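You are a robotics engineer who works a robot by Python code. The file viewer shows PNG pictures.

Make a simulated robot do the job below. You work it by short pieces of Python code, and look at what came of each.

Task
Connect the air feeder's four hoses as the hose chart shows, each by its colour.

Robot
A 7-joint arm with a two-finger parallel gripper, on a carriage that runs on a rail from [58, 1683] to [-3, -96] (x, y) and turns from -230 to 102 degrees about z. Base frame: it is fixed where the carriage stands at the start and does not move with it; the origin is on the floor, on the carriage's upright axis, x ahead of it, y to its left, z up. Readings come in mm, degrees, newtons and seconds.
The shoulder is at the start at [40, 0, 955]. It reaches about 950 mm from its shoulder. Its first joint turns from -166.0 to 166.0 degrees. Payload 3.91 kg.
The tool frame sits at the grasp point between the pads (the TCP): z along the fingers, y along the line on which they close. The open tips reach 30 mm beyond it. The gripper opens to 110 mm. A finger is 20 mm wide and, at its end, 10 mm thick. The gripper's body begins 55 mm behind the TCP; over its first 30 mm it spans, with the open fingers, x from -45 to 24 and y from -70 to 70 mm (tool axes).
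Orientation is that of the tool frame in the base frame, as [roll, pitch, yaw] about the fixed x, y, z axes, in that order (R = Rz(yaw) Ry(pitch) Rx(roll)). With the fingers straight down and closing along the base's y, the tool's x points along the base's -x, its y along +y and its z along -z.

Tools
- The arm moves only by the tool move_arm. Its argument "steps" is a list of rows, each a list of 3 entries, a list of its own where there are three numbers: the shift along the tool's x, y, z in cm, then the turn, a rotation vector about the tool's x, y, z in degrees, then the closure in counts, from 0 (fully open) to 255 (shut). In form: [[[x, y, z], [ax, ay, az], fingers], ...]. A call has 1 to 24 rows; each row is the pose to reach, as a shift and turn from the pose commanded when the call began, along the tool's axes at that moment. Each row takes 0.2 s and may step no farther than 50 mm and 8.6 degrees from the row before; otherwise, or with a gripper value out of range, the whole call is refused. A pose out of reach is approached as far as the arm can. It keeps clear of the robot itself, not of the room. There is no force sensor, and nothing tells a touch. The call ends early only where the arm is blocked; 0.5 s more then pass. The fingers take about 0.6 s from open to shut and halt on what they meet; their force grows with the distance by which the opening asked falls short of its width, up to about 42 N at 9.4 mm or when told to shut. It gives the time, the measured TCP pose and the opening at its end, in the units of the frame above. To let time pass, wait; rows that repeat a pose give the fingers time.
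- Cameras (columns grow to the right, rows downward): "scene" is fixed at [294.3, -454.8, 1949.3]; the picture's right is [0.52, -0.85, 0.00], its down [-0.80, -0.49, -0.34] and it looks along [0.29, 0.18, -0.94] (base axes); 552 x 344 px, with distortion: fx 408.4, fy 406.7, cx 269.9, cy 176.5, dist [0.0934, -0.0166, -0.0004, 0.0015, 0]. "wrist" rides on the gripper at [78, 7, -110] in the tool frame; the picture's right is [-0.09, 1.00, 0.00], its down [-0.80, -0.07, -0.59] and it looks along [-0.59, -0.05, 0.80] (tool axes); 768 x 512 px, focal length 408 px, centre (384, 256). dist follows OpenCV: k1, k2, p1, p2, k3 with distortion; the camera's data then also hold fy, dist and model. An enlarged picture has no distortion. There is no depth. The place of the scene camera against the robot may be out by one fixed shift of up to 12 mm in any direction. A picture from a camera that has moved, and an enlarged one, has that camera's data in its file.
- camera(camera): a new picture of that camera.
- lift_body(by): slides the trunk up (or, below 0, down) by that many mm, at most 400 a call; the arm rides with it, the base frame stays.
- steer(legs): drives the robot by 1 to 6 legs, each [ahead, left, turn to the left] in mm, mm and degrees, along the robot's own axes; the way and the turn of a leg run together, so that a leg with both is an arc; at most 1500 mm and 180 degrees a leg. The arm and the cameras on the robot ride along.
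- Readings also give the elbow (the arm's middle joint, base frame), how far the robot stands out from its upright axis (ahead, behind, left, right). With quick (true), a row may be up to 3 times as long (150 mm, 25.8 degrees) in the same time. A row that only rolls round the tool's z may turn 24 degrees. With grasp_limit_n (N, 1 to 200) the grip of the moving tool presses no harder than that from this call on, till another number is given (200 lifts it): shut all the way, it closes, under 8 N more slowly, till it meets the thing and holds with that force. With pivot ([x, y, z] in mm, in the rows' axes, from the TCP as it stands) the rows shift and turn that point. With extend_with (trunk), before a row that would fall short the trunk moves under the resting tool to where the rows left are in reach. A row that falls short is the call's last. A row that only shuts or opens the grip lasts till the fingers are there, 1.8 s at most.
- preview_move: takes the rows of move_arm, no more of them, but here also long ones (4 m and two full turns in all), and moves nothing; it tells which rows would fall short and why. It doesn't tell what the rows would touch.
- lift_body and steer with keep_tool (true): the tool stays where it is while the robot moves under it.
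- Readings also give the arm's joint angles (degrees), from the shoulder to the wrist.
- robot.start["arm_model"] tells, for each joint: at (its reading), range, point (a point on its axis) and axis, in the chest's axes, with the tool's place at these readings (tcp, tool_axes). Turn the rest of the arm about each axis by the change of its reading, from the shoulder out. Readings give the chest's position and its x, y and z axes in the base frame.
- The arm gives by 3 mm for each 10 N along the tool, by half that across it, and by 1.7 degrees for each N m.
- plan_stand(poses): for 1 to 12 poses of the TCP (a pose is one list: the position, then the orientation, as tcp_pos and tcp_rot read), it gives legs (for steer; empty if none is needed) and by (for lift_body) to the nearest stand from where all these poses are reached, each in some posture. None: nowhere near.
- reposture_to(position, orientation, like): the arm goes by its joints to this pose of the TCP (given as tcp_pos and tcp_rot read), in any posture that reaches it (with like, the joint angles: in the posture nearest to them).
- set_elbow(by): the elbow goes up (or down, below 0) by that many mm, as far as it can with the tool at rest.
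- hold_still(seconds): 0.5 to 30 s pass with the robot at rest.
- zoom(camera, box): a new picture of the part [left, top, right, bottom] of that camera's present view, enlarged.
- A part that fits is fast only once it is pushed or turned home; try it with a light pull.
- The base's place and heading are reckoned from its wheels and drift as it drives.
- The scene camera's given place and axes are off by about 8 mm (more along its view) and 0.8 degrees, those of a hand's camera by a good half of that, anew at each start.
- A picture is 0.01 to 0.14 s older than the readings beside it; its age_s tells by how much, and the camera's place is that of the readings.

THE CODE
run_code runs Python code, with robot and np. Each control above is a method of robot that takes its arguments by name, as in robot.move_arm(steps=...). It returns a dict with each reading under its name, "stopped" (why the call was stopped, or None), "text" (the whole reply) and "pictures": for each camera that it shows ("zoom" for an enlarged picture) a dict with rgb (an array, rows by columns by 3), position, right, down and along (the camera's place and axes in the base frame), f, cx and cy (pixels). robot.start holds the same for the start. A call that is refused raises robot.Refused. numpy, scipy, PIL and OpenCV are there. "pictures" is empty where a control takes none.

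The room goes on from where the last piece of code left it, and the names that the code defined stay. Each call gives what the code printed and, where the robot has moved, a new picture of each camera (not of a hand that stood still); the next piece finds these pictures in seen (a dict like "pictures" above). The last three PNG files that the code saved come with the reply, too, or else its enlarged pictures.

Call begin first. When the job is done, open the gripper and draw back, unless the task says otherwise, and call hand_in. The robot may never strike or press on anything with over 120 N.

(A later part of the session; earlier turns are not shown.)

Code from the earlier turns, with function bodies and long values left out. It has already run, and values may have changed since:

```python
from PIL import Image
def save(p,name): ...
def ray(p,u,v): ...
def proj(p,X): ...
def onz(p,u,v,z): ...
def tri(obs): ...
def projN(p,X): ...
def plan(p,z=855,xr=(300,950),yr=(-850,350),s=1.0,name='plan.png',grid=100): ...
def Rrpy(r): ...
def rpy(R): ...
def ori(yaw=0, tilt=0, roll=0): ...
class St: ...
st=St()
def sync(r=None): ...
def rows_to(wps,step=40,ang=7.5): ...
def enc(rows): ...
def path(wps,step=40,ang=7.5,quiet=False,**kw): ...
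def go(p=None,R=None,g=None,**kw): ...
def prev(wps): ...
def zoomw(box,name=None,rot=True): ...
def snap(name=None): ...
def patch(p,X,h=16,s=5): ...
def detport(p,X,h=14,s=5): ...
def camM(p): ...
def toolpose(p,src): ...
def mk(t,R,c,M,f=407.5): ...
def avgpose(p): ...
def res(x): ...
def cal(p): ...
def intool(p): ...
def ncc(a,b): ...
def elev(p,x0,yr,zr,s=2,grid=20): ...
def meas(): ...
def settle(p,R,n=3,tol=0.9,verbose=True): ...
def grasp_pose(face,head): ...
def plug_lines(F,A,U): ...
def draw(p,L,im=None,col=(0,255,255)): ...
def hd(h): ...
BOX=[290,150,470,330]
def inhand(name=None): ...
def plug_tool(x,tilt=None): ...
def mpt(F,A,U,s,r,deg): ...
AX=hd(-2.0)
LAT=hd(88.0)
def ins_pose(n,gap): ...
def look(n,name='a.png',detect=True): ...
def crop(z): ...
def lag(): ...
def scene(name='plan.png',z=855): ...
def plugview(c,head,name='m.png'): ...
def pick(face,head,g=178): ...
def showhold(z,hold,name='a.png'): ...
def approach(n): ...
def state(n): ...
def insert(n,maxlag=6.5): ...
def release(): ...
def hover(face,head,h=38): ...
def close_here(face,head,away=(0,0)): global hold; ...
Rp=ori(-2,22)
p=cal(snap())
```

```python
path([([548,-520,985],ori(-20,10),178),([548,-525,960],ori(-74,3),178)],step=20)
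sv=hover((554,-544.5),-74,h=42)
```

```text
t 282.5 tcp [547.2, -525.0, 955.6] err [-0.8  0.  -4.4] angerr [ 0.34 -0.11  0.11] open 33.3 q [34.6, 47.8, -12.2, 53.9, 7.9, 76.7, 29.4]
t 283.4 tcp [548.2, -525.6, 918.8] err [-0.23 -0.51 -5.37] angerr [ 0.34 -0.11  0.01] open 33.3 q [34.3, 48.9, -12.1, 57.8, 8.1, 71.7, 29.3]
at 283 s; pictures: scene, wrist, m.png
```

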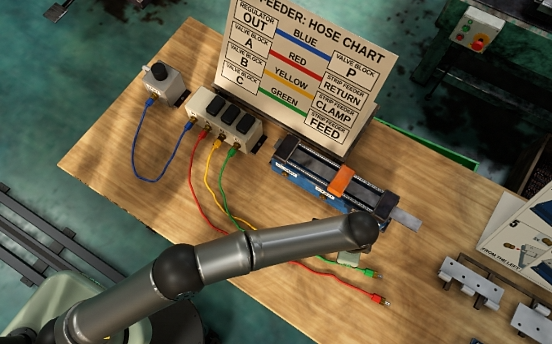

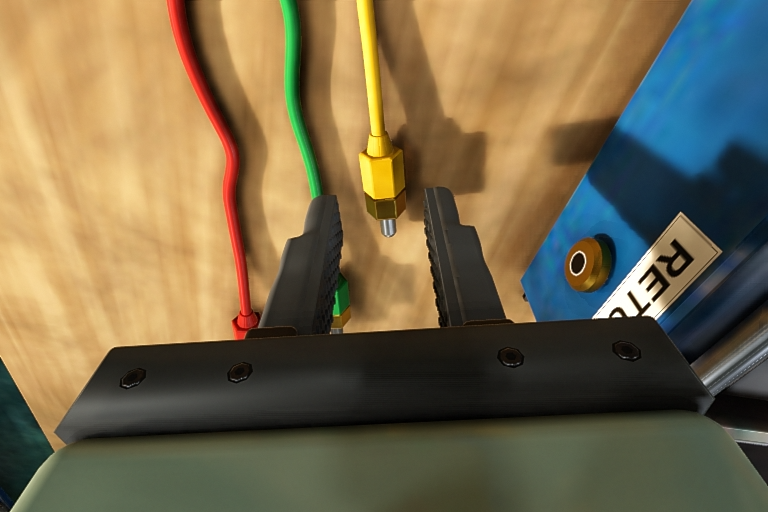

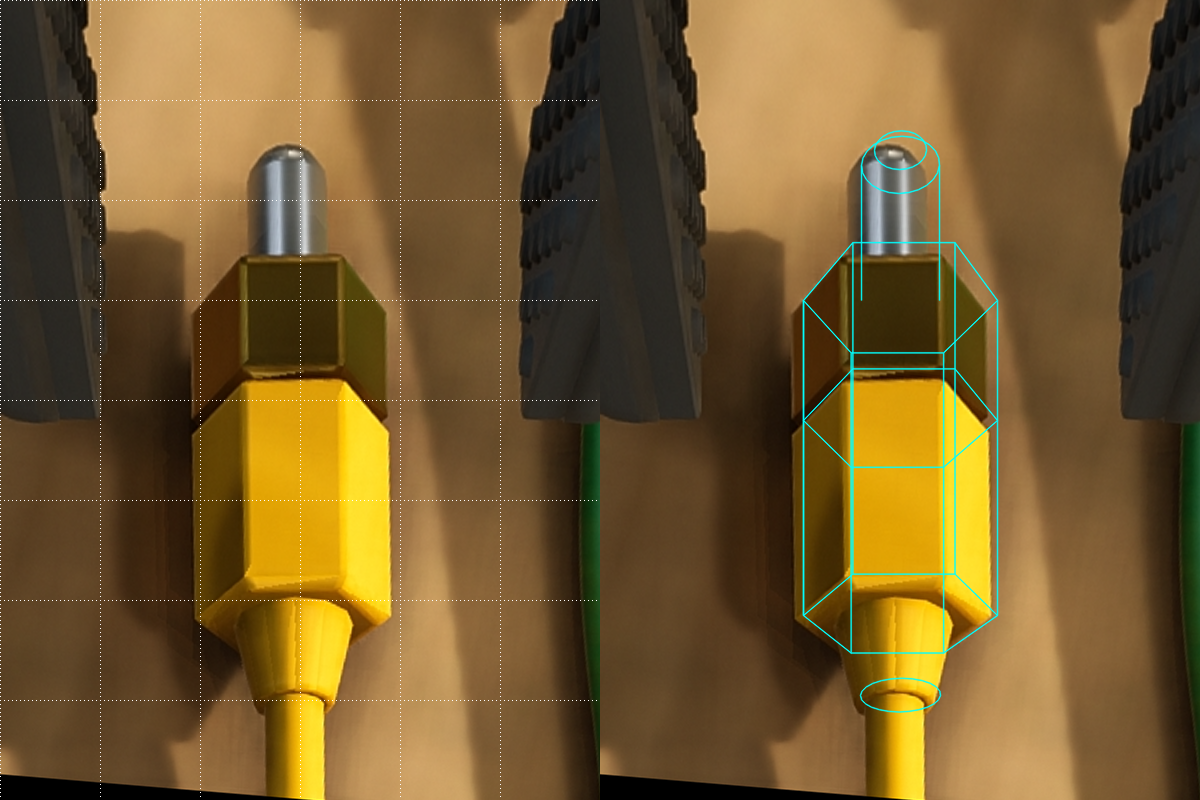

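```python
face,head=sv([(192,314),(386,310),(196,618),(391,614)])
dz,i0,i1=pick(face,head,g=186)
hold=np.array([0.6,0.4,dz,0,0,0]); showhold(i1,hold)
```

```text
len 30.40333040967729 w 19.404123273160298 19.50410213262846
[ 554.81 -543.33  859.4 ] -73.15193362339518
t 284.1 tcp [548.3, -523.9, 895.3] err [-0.66  0.1  -4.87] angerr [ 0.35 -0.1   0.06] open 30.1 q [34.3, 49.9, -11.7, 59.8, 8.2, 68.7, 28.4]
  settle [ 0.61 -0.59  5.04] [-0.37  0.03 -0.04]
  settle [-1.06 -0.47  0.47] [-0.33  0.08 -0.07]
t 286.4 tcp [550.7, -523.6, 884.7] err [ 2.1   1.25 -3.37] angerr [0.24 0.06 0.11] open 30.1 q [33.8, 50.4, -12.0, 60.6, 7.9, 67.1, 28.8]
  settle [-1.86 -0.77 -2.77] [ 0.34 -0.19  0.  ]
  settle [0.72 1.25 1.52] [ 0.13  0.3  -0.06]
  settle [ 1.18 -0.6   0.5 ] [-0.33  0.01  0.02]
t 289.2 tcp [549.9, -523.2, 882.7] err [ 1.27  1.75 -4.77] angerr [0.02 0.04 0.14] open 18.6 q [33.8, 50.4, -12.0, 60.8, 7.9, 66.9, 28.7]
plug height in hold -1.1881266161797157
t 290.8 tcp [548.7, -523.6, 894.9] err [ 0.07  1.35 -4.57] angerr [0.02 0.04 0.14] open 18.6 q [33.8, 49.5, -12.1, 60.4, 7.8, 68.1, 28.7]
at 291 s; pictures: scene, wrist, a.png
```

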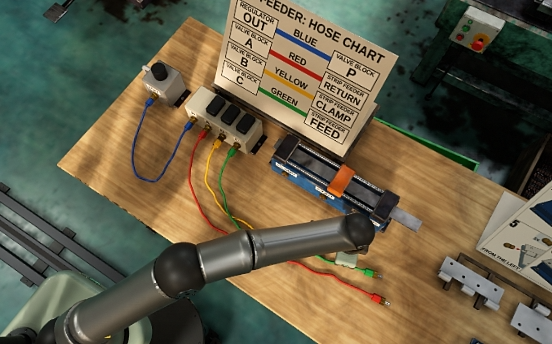

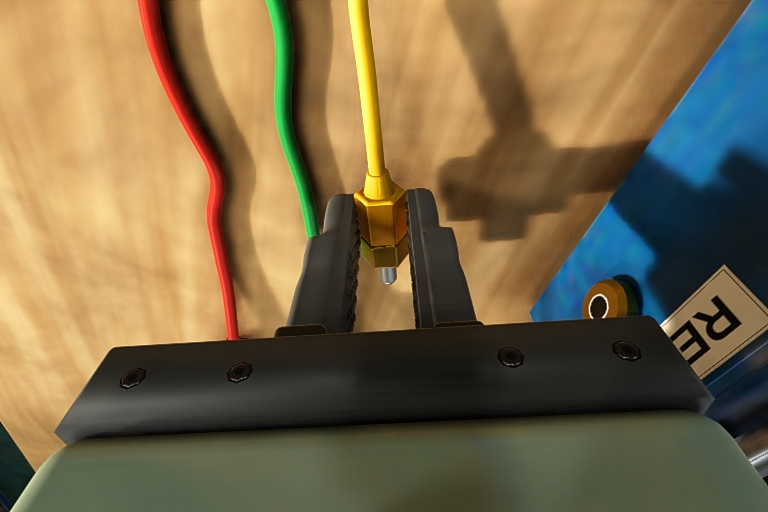

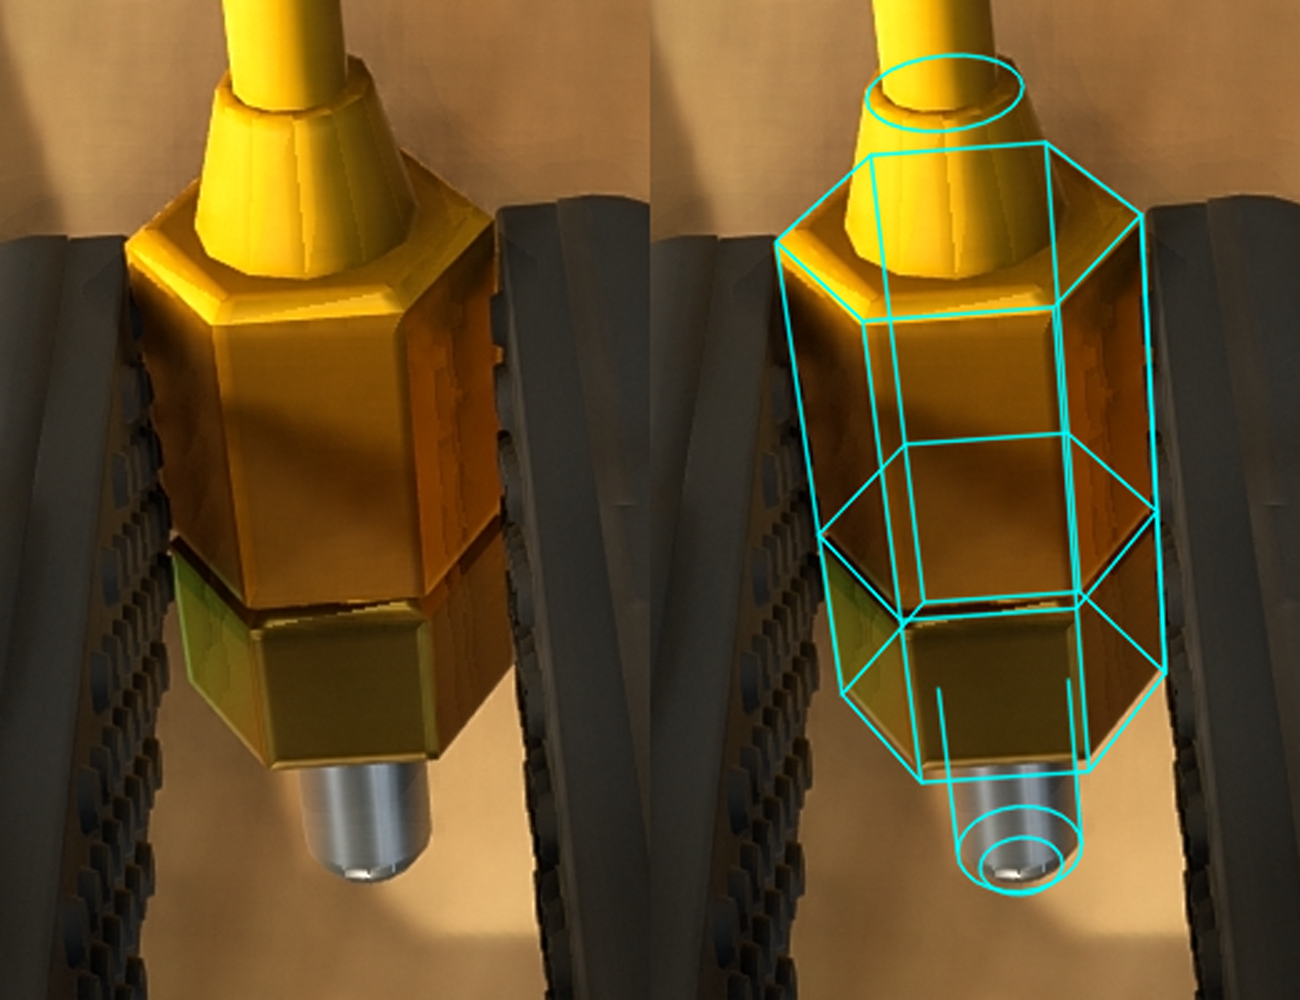

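```python
hold=np.array([-0.3,0.3,-1.1,0,0,0])
path([([545,-515,950],ori(-70,3)),([530,-455,965],ori(-40,3)),([540,-370,965],ori(-12,3))],step=13,ang=5)
a=scene(None)
path([([565,-300,950],ori(-2,3)),([583,-286,932],ori(-2,3))],step=13,ang=5)
b=scene(None); Image.fromarray(np.vstack([a,b])).save('b.png')
showhold(zoomw(BOX),hold,'c.png')
approach('CLAMP');
```

```text
t 294.6 tcp [540.6, -369.3, 962.5] err [ 0.6  0.7 -2.5] angerr [ 0.28  0.35 -0.19] open 18.6 q [30.8, 30.1, 1.7, 83.3, 0.0, 64.0, -17.3]
t 296.9 tcp [584.6, -287.2, 931.0] err [ 1.6 -1.2 -1. ] angerr [ 0.2  -0.11 -0.09] open 18.6 q [25.0, 32.4, 6.5, 85.0, -2.8, 60.0, -16.3]
t 297.8 tcp [588.6, -285.4, 922.1] err [ 0.64  0.65 -2.61] angerr [ 0.2  -0.11 -0.09] open 18.6 q [24.6, 33.4, 6.5, 84.6, -2.9, 59.4, -16.0]
  settle [-0.8  -0.95  2.01] [-0.2   0.13  0.08]
  settle [ 1.   -0.64  1.  ] [-0.18  0.1   0.09]
t 300.1 tcp [596.5, -286.7, 924.3] err [ 0.38  0.9  -2.81] angerr [ 0.47 -0.16 -0.11] open 18.6 q [24.4, 34.5, 6.4, 82.3, -2.9, 60.6, -15.8]
by pose: gap 23.6 lat -0.76 up 0.06 yaw -0.0 pitch 0.0 | by sight (0.62): lat -0.56 up 0.05
at 300 s; pictures: scene, wrist, b.png, c.png, a.png
```

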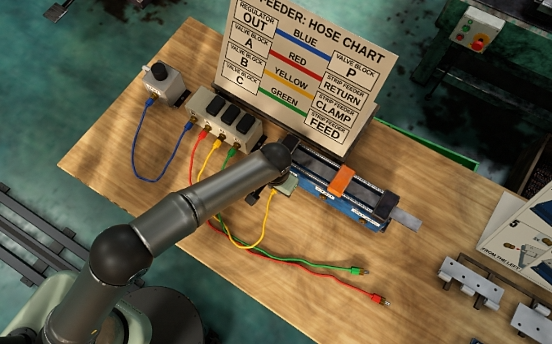

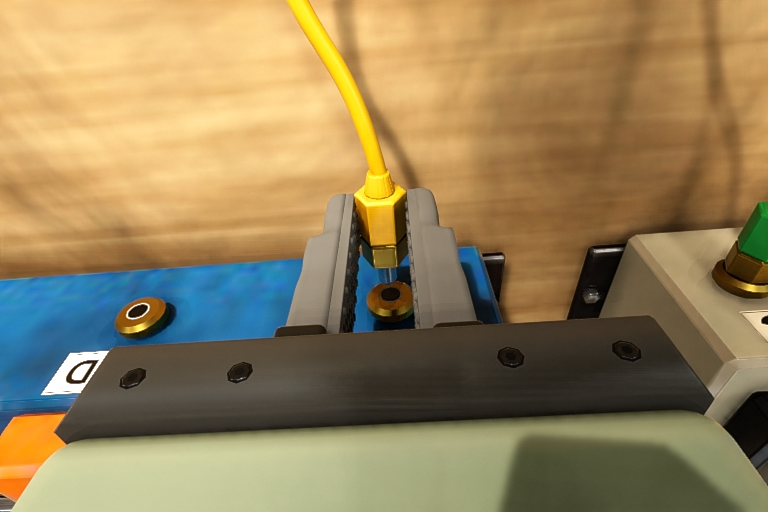

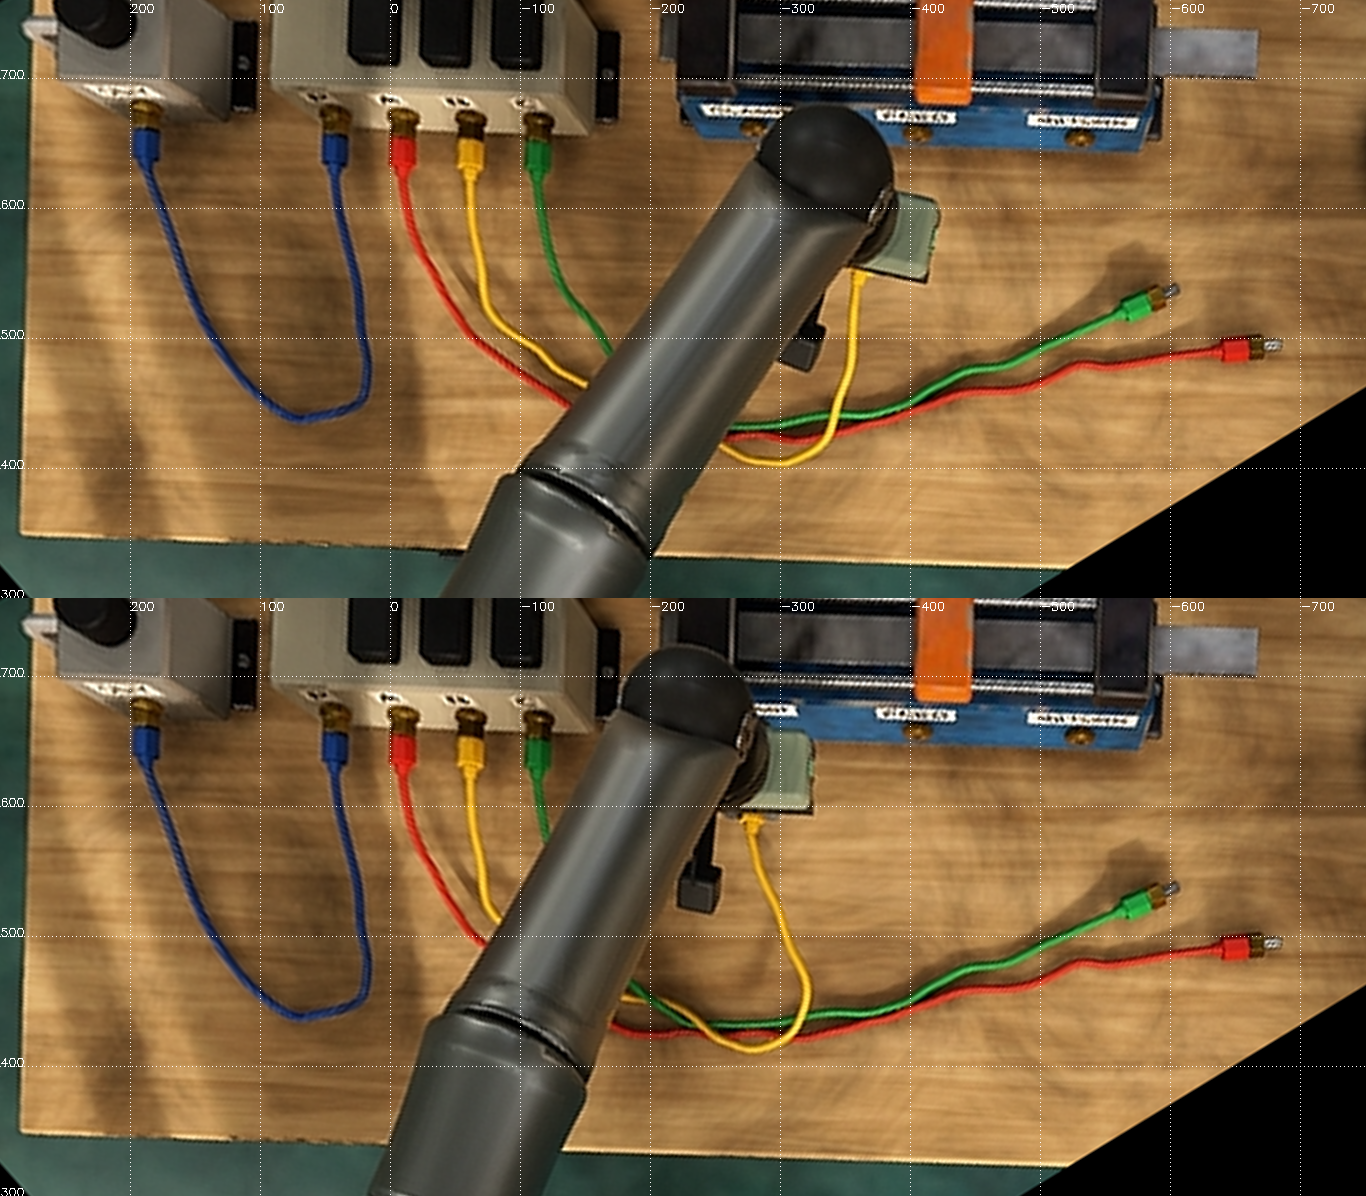

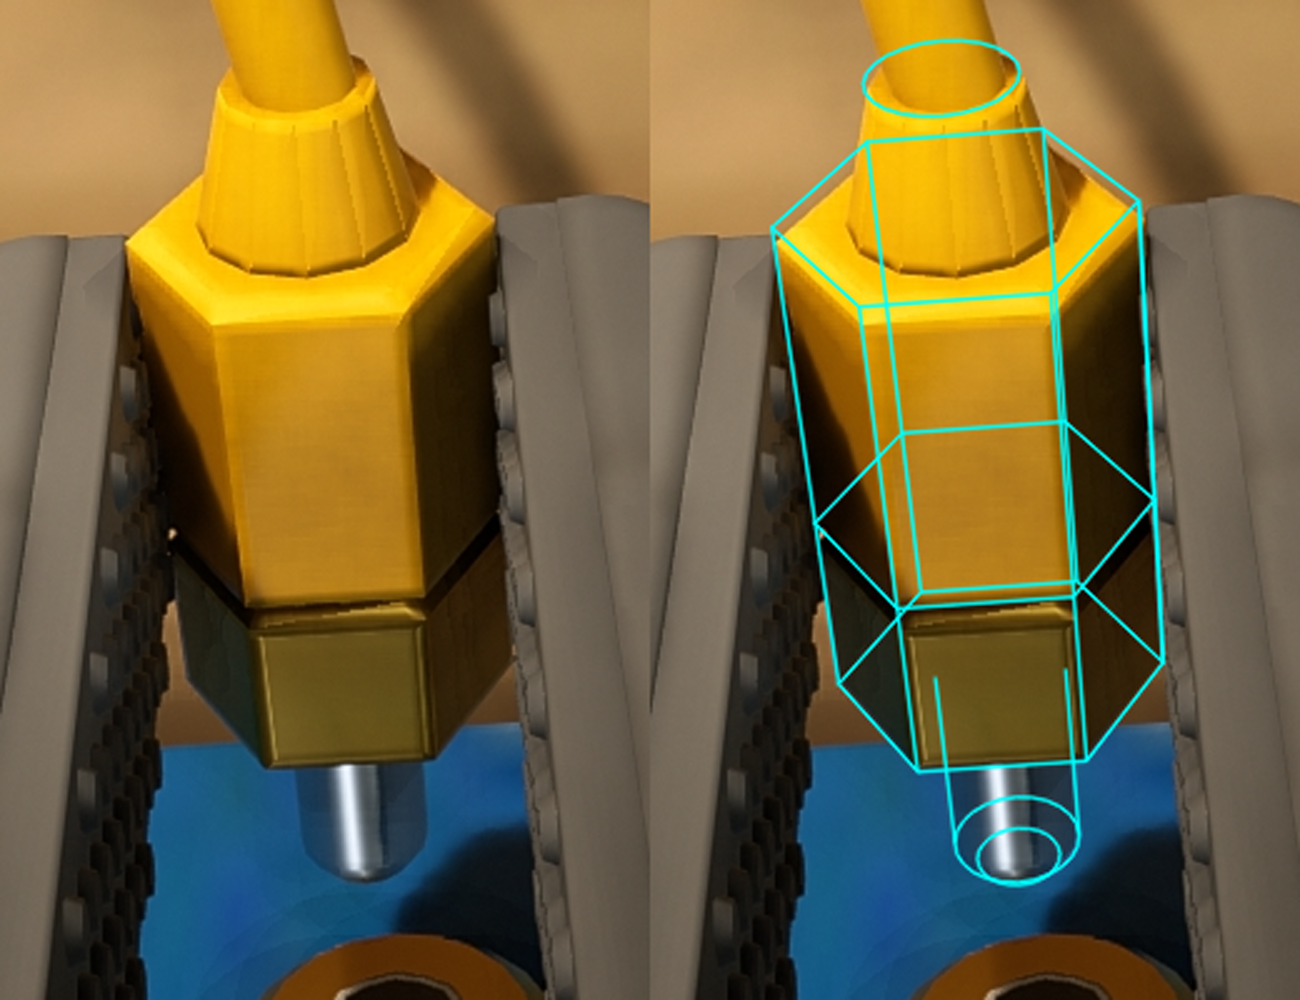

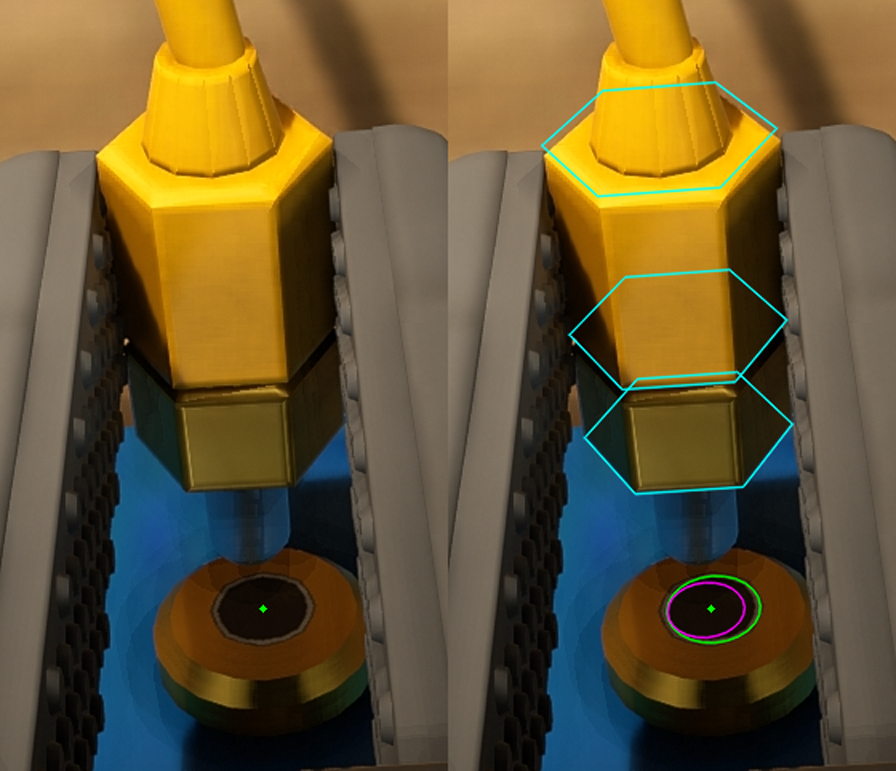

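```python
go(st.p+0.8*LAT+2*AX,quiet=True); print(insert('CLAMP',7))
```

```text
gap 20.9 lat 1.0 up -0.4 lag -0.8 open 18.6
  gap 17.8 lat 0.7 up -1.1 lag 0.0 open 18.6
  gap 14.3 lat -0.4 up -1.1 lag -0.4 open 18.6
  gap 10.3 lat 0.3 up 0.1 lag -1.5 open 18.6
  gap 9.9 lat -0.3 up 1.0 lag 1.0 open 18.6
  gap 5.7 lat 0.3 up -0.4 lag -0.3 open 18.7
  gap 6.2 lat 0.6 up 0.8 lag 3.1 open 18.7
  gap 4.9 lat 0.1 up 0.5 lag 4.7 open 18.7
  gap 1.0 lat 0.7 up -0.3 lag 3.8 open 18.7
  gap 0.4 lat -0.1 up 0.2 lag 5.1 open 18.7
  gap 1.2 lat 0.2 up -0.3 lag 7.8 open 18.7
pull [-0.15  0.32 -0.33 -3.69]
rest [ 0.09 -0.24 -0.15  0.25]
True
at 310 s; pictures: scene, wrist, m.png
```

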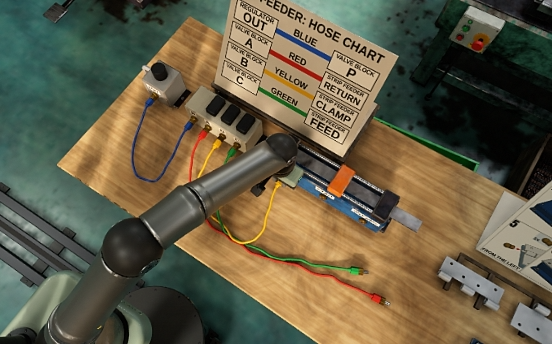

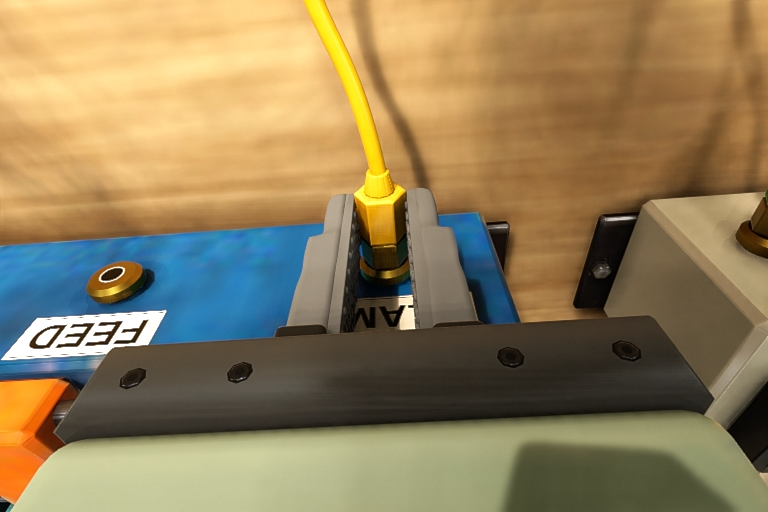

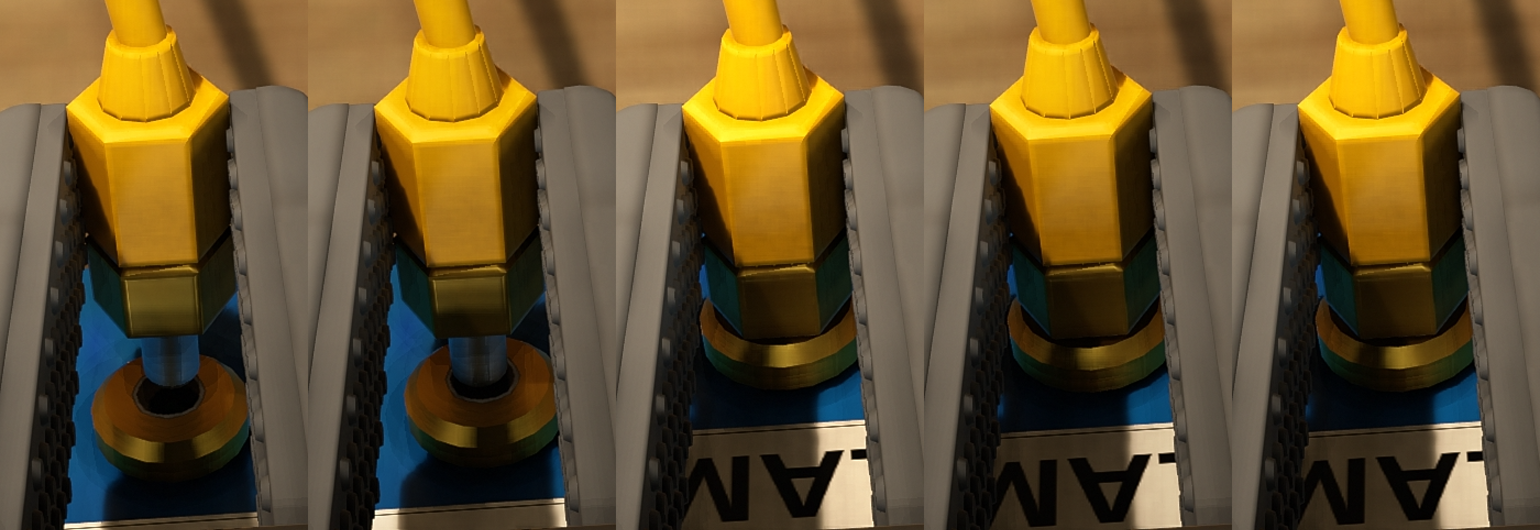

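```python
release()
path([([530,-470,1000],ori(-40,3),178),([523,-575,965],ori(-68,3),178)],step=25)
p=cal(snap()); plan(p,z=859,xr=(440,600),yr=(-700,-500),s=5,name='b.png',grid=20);
```

```text
t 313.5 tcp [579.2, -288.3, 993.0] err [-1.12 -0.66 -4.11] angerr [ 0.27  0.04 -0.02] open 31.4 q [24.9, 28.9, 6.2, 80.1, -2.4, 68.5, -17.0]
t 316.6 tcp [522.6, -575.1, 962.7] err [-0.4 -0.1 -2.3] angerr [ 0.61 -0.18  0.02] open 33.5 q [40.7, 51.0, -10.6, 46.6, 7.7, 80.3, 19.5]
at 317 s; pictures: scene, wrist, b.png
```

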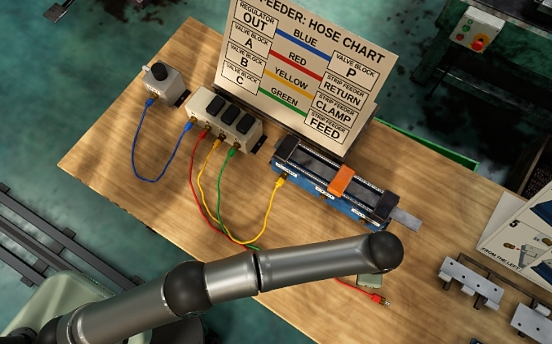

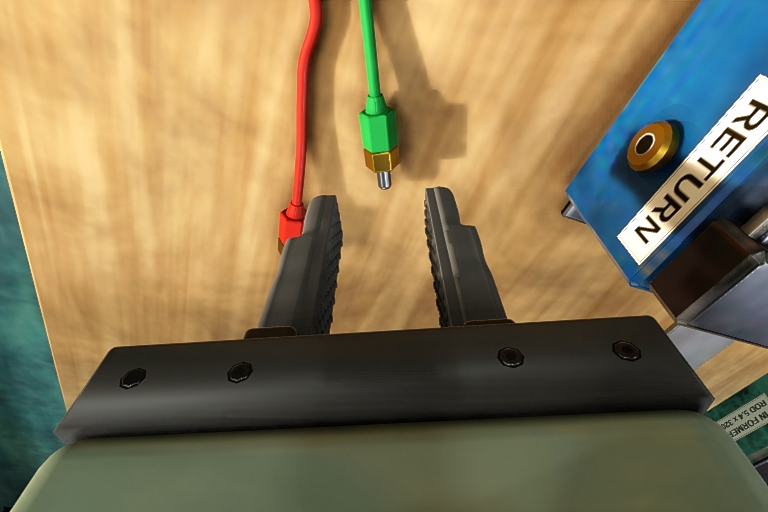

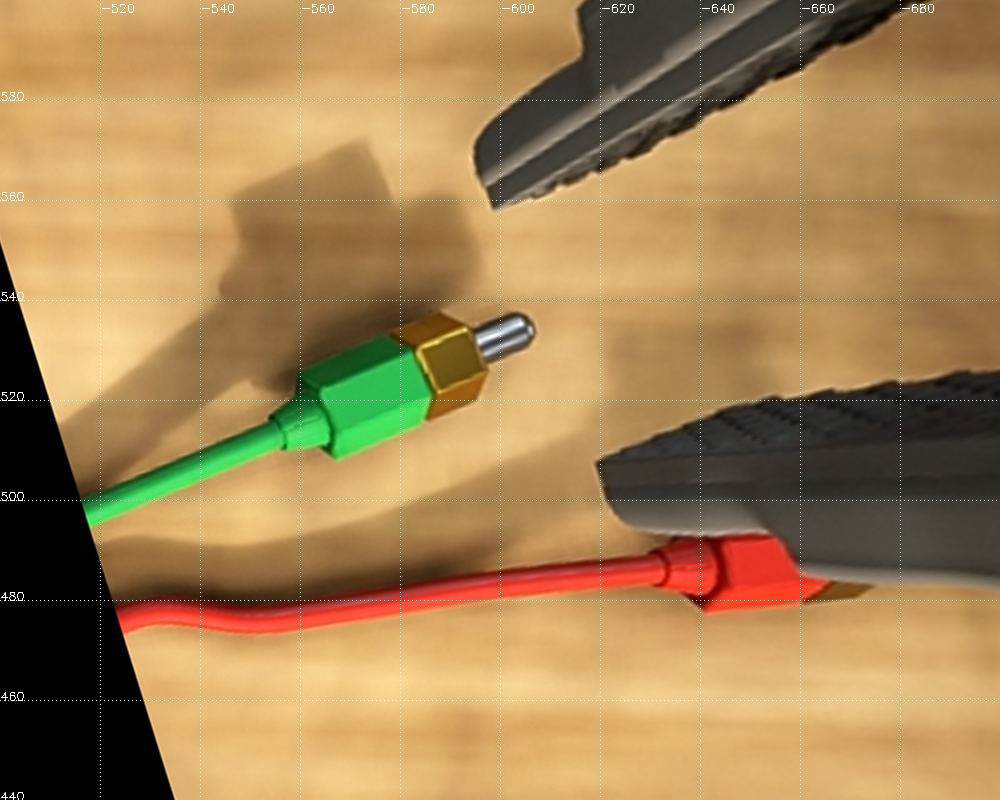

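```python
sv=hover((528.5,-591.5),-68,h=42)
```

```text
t 317.6 tcp [519.9, -572.2, 920.7] err [-1.04  0.58 -3.47] angerr [ 0.45 -0.03  0.21] open 33.5 q [40.1, 51.1, -10.5, 53.2, 7.8, 73.6, 19.2]
at 318 s; pictures: scene, wrist, m.png
```

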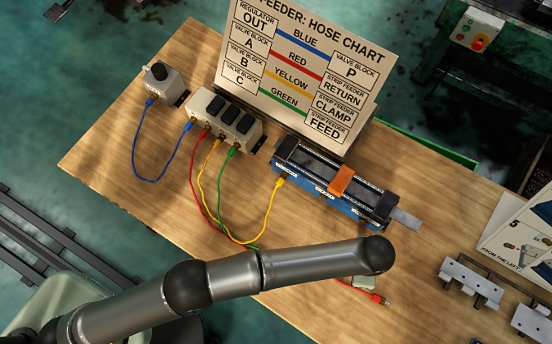

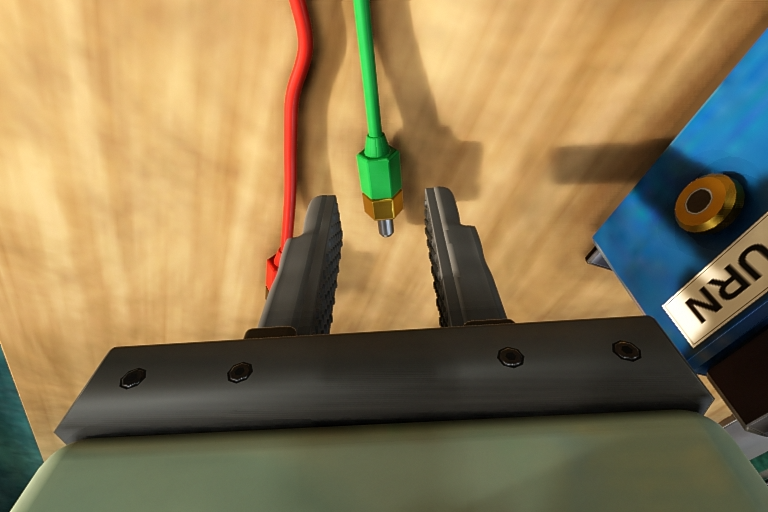

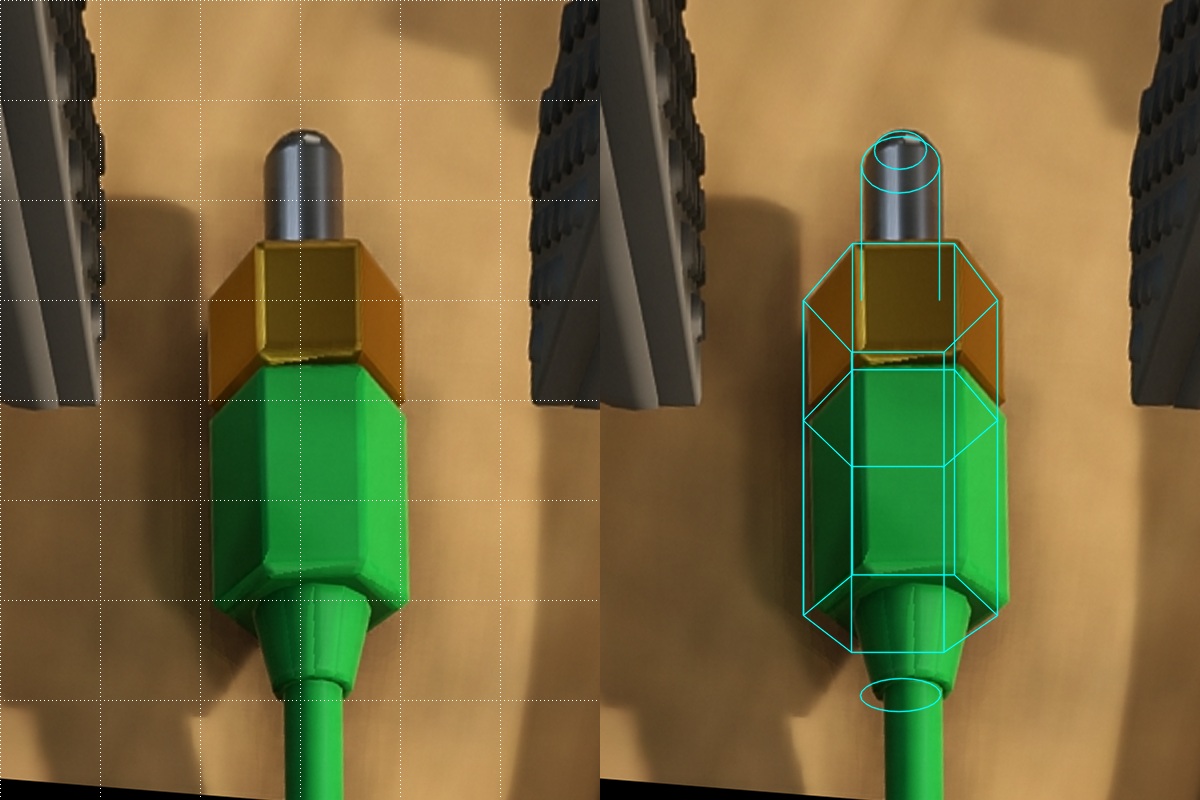

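```python
face,head=sv([(209,299),(403,295),(214,604),(409,600)])
dz,i0,i1=pick(face,head,g=182)
hold=np.array([0.4,0.4,dz,0,0,0]); showhold(i1,hold)
```

```text
len 30.50495861331408 w 19.40412327316026 19.504102132628407
[ 528.15 -592.23  859.4 ] -66.9669093895259
t 318.5 tcp [519.8, -574.2, 897.3] err [-0.45 -0.55 -2.87] angerr [ 0.49 -0.12 -0.12] open 31.5 q [40.3, 52.3, -10.2, 54.9, 7.8, 70.9, 18.1]
  settle [-0.35  0.63  2.89] [-0.48  0.15  0.13]
  settle [-0.66 -0.7   1.6 ] [0.3  0.02 0.15]
t 320.6 tcp [520.8, -572.8, 882.7] err [ 1.35  0.9  -4.56] angerr [0.23 0.15 0.06] open 31.5 q [40.0, 52.5, -10.3, 56.5, 7.5, 68.9, 17.9]
  settle [-0.3  -1.52 -0.36] [-0.11 -0.25 -0.24]
  settle [ 1.08  0.41 -1.91] [-0.02 -0.25 -0.24]
  settle [0.45 0.56 0.53] [-0.29  0.23  0.31]
t 322.8 tcp [520.4, -574.2, 882.1] err [ 0.33  0.39 -3.35] angerr [ 0.52  0.03 -0.17] open 18.4 q [40.2, 52.7, -10.2, 56.5, 8.0, 68.6, 18.1]
plug height in hold 0.48608199318402967
t 324.3 tcp [519.5, -572.8, 894.1] err [-0.57  1.79 -3.35] angerr [ 0.52  0.03 -0.17] open 18.4 q [40.2, 52.2, -10.2, 55.7, 7.9, 70.0, 18.2]
at 324 s; pictures: scene, wrist, a.png
```

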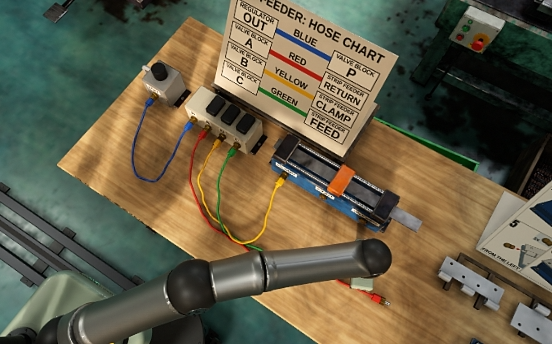

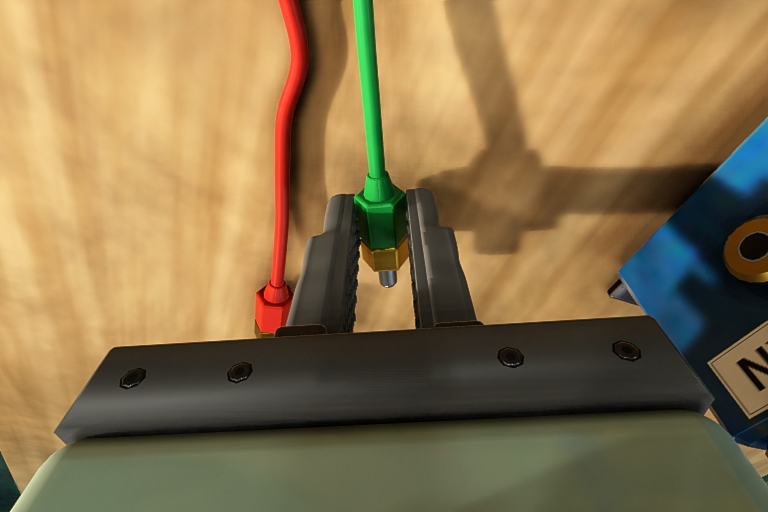

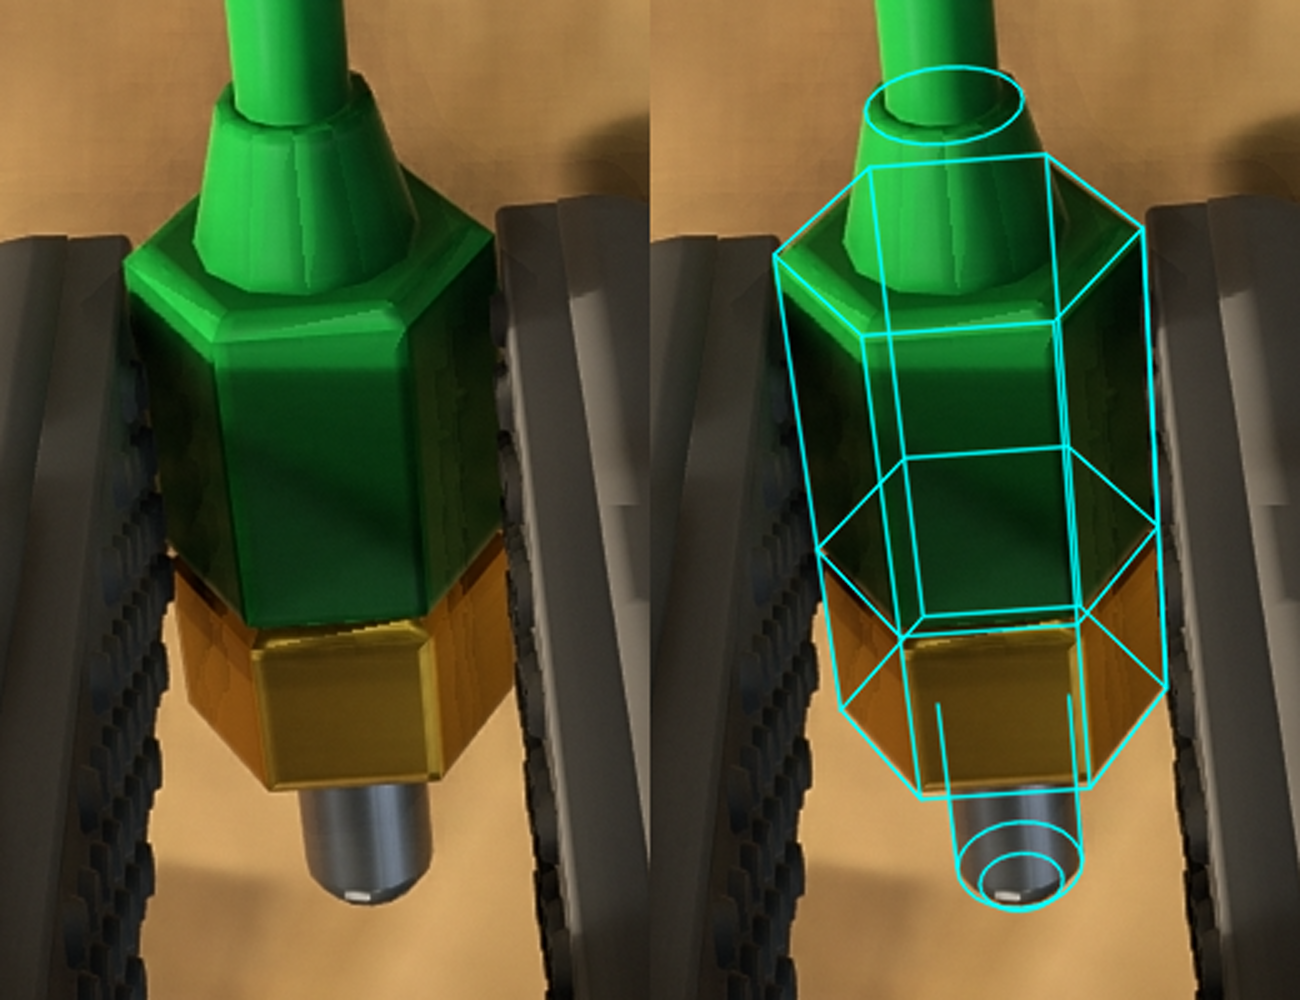

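```python
hold=np.array([0.3,0.35,0.0,0,0,0])
path([([525,-560,935],ori(-60,3)),([545,-495,945],ori(-30,3)),([568,-425,940],ori(-8,3)),([578,-406,932],ori(-2,3))],step=13,ang=5)
scene('b.png')
showhold(zoomw(BOX),hold,'c.png')
approach('FEED');
```

```text
t 328.3 tcp [577.3, -403.6, 928.6] err [-0.7  2.4 -3.4] angerr [ 0.   0.  -0.1] open 18.4 q [33.4, 39.5, 4.2, 72.8, -1.3, 65.1, -27.7]
t 329.1 tcp [583.3, -406.5, 921.4] err [ 0.34 -0.63 -2.44] angerr [ 0.   0.  -0.1] open 18.4 q [33.2, 40.7, 4.2, 72.0, -1.4, 64.8, -27.6]
  settle [ 0.17 -0.05  2.52] [-0.03  0.01  0.15]
  settle [-0.48 -1.15  1.48] [-0.    0.03  0.11]
t 331.1 tcp [590.9, -407.7, 924.3] err [ 0.19 -0.59 -2.75] angerr [ 0.12 -0.03 -0.37] open 18.4 q [32.9, 41.8, 4.2, 69.4, -1.4, 66.2, -27.3]
by pose: gap 24.0 lat -1.22 up 0.74 yaw -0.2 pitch 0.0 | by sight (0.65): lat -0.82 up -0.87
at 331 s; pictures: scene, wrist, b.png, c.png, a.png
```

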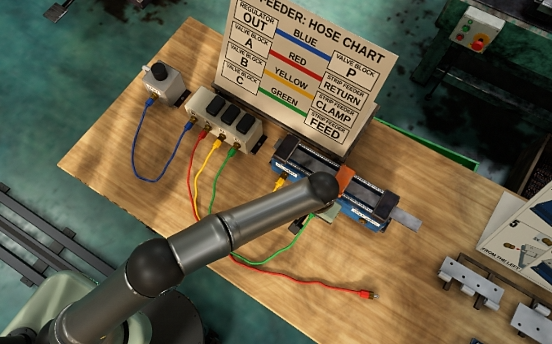

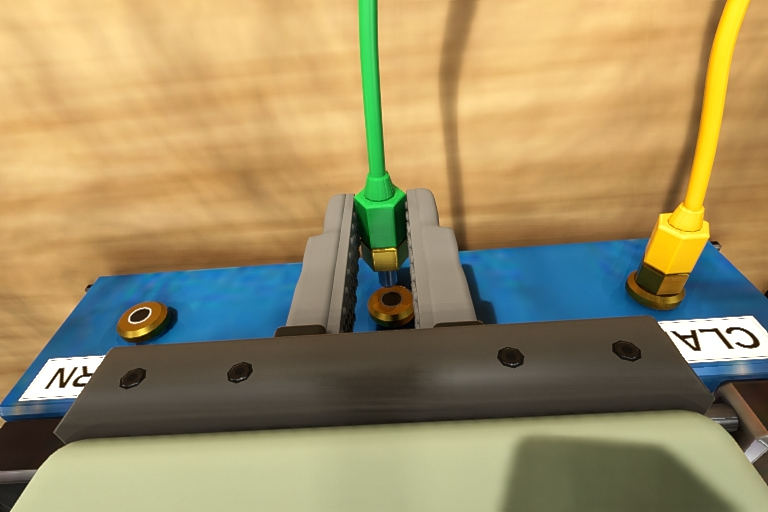

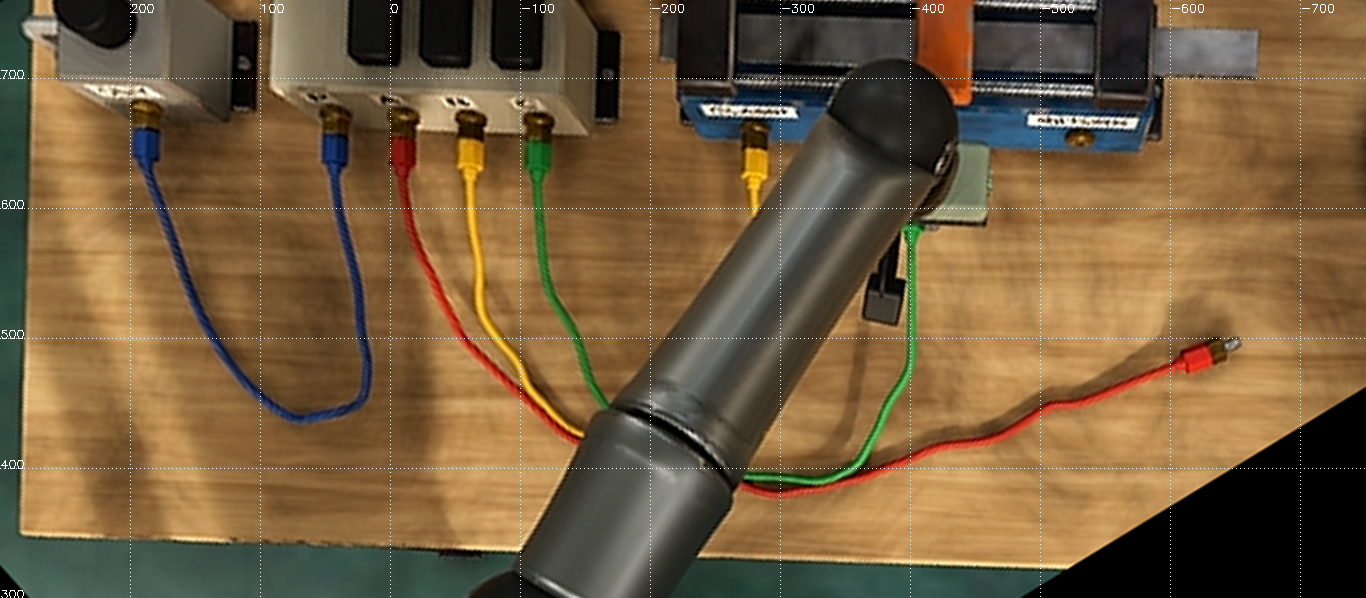

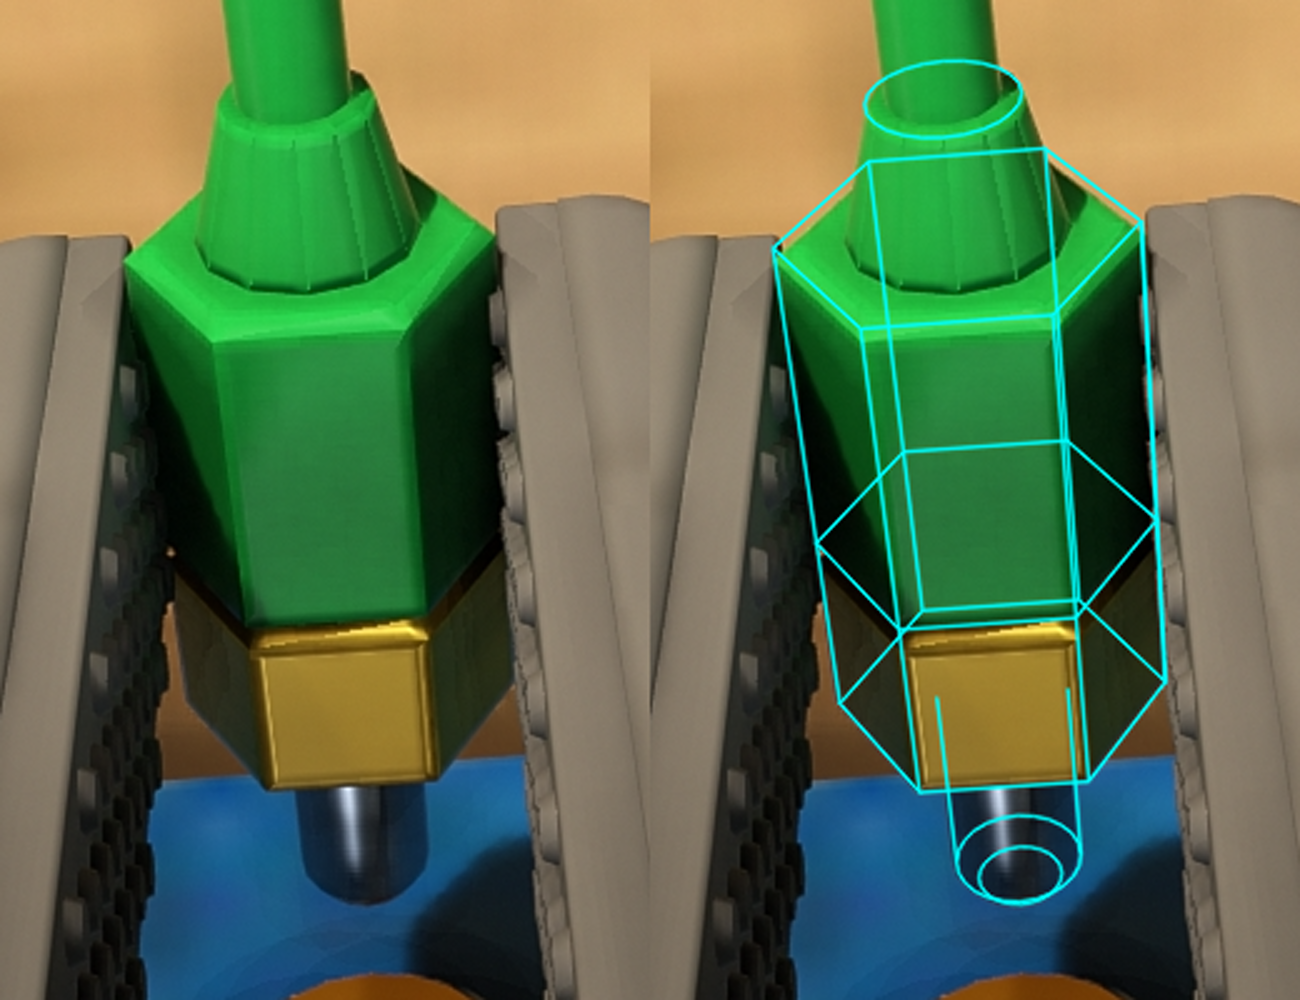

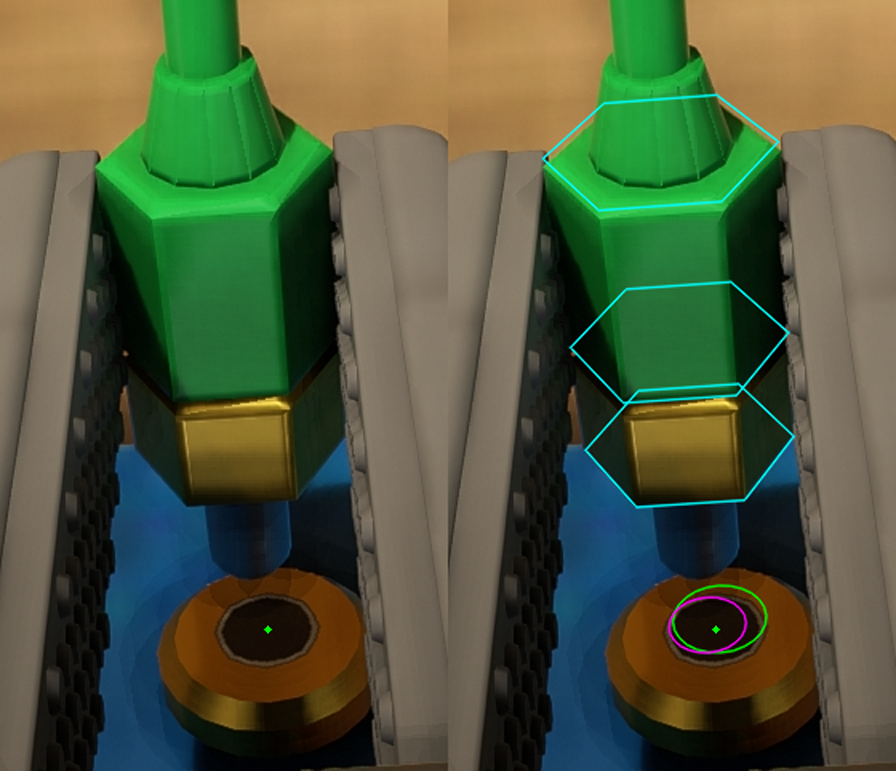

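```python
go(st.p+1.2*LAT+2*AX+[0,0,0.3],quiet=True); print(insert('FEED',7))
```

```text
gap 21.6 lat 0.1 up 0.2 lag -0.6 open 18.4
  gap 17.9 lat 1.5 up -0.1 lag -0.3 open 18.4
  gap 14.5 lat 2.1 up 0.4 lag -0.7 open 18.4
  gap 11.7 lat 0.5 up 0.1 lag -0.5 open 18.4
  gap 9.5 lat 0.4 up -0.4 lag 0.1 open 18.4
  gap 7.1 lat 0.3 up -0.8 lag 0.9 open 18.5
  gap 5.6 lat 1.0 up -0.6 lag 2.2 open 18.5
  gap 4.6 lat 0.5 up -0.8 lag 4.0 open 18.5
  gap 3.1 lat -0.6 up -0.3 lag 5.5 open 18.5
  gap 0.3 lat 0.8 up -0.3 lag 4.6 open 18.5
  gap -0.4 lat 0.5 up -0.7 lag 5.9 open 18.5
  gap -0.6 lat -0.6 up -0.6 lag 7.0 open 18.5
pull [ 0.03  0.78 -0.67 -1.9 ]
rest [-0.11 -0.   -0.47  1.8 ]
True
at 342 s; pictures: scene, wrist, m.png
```

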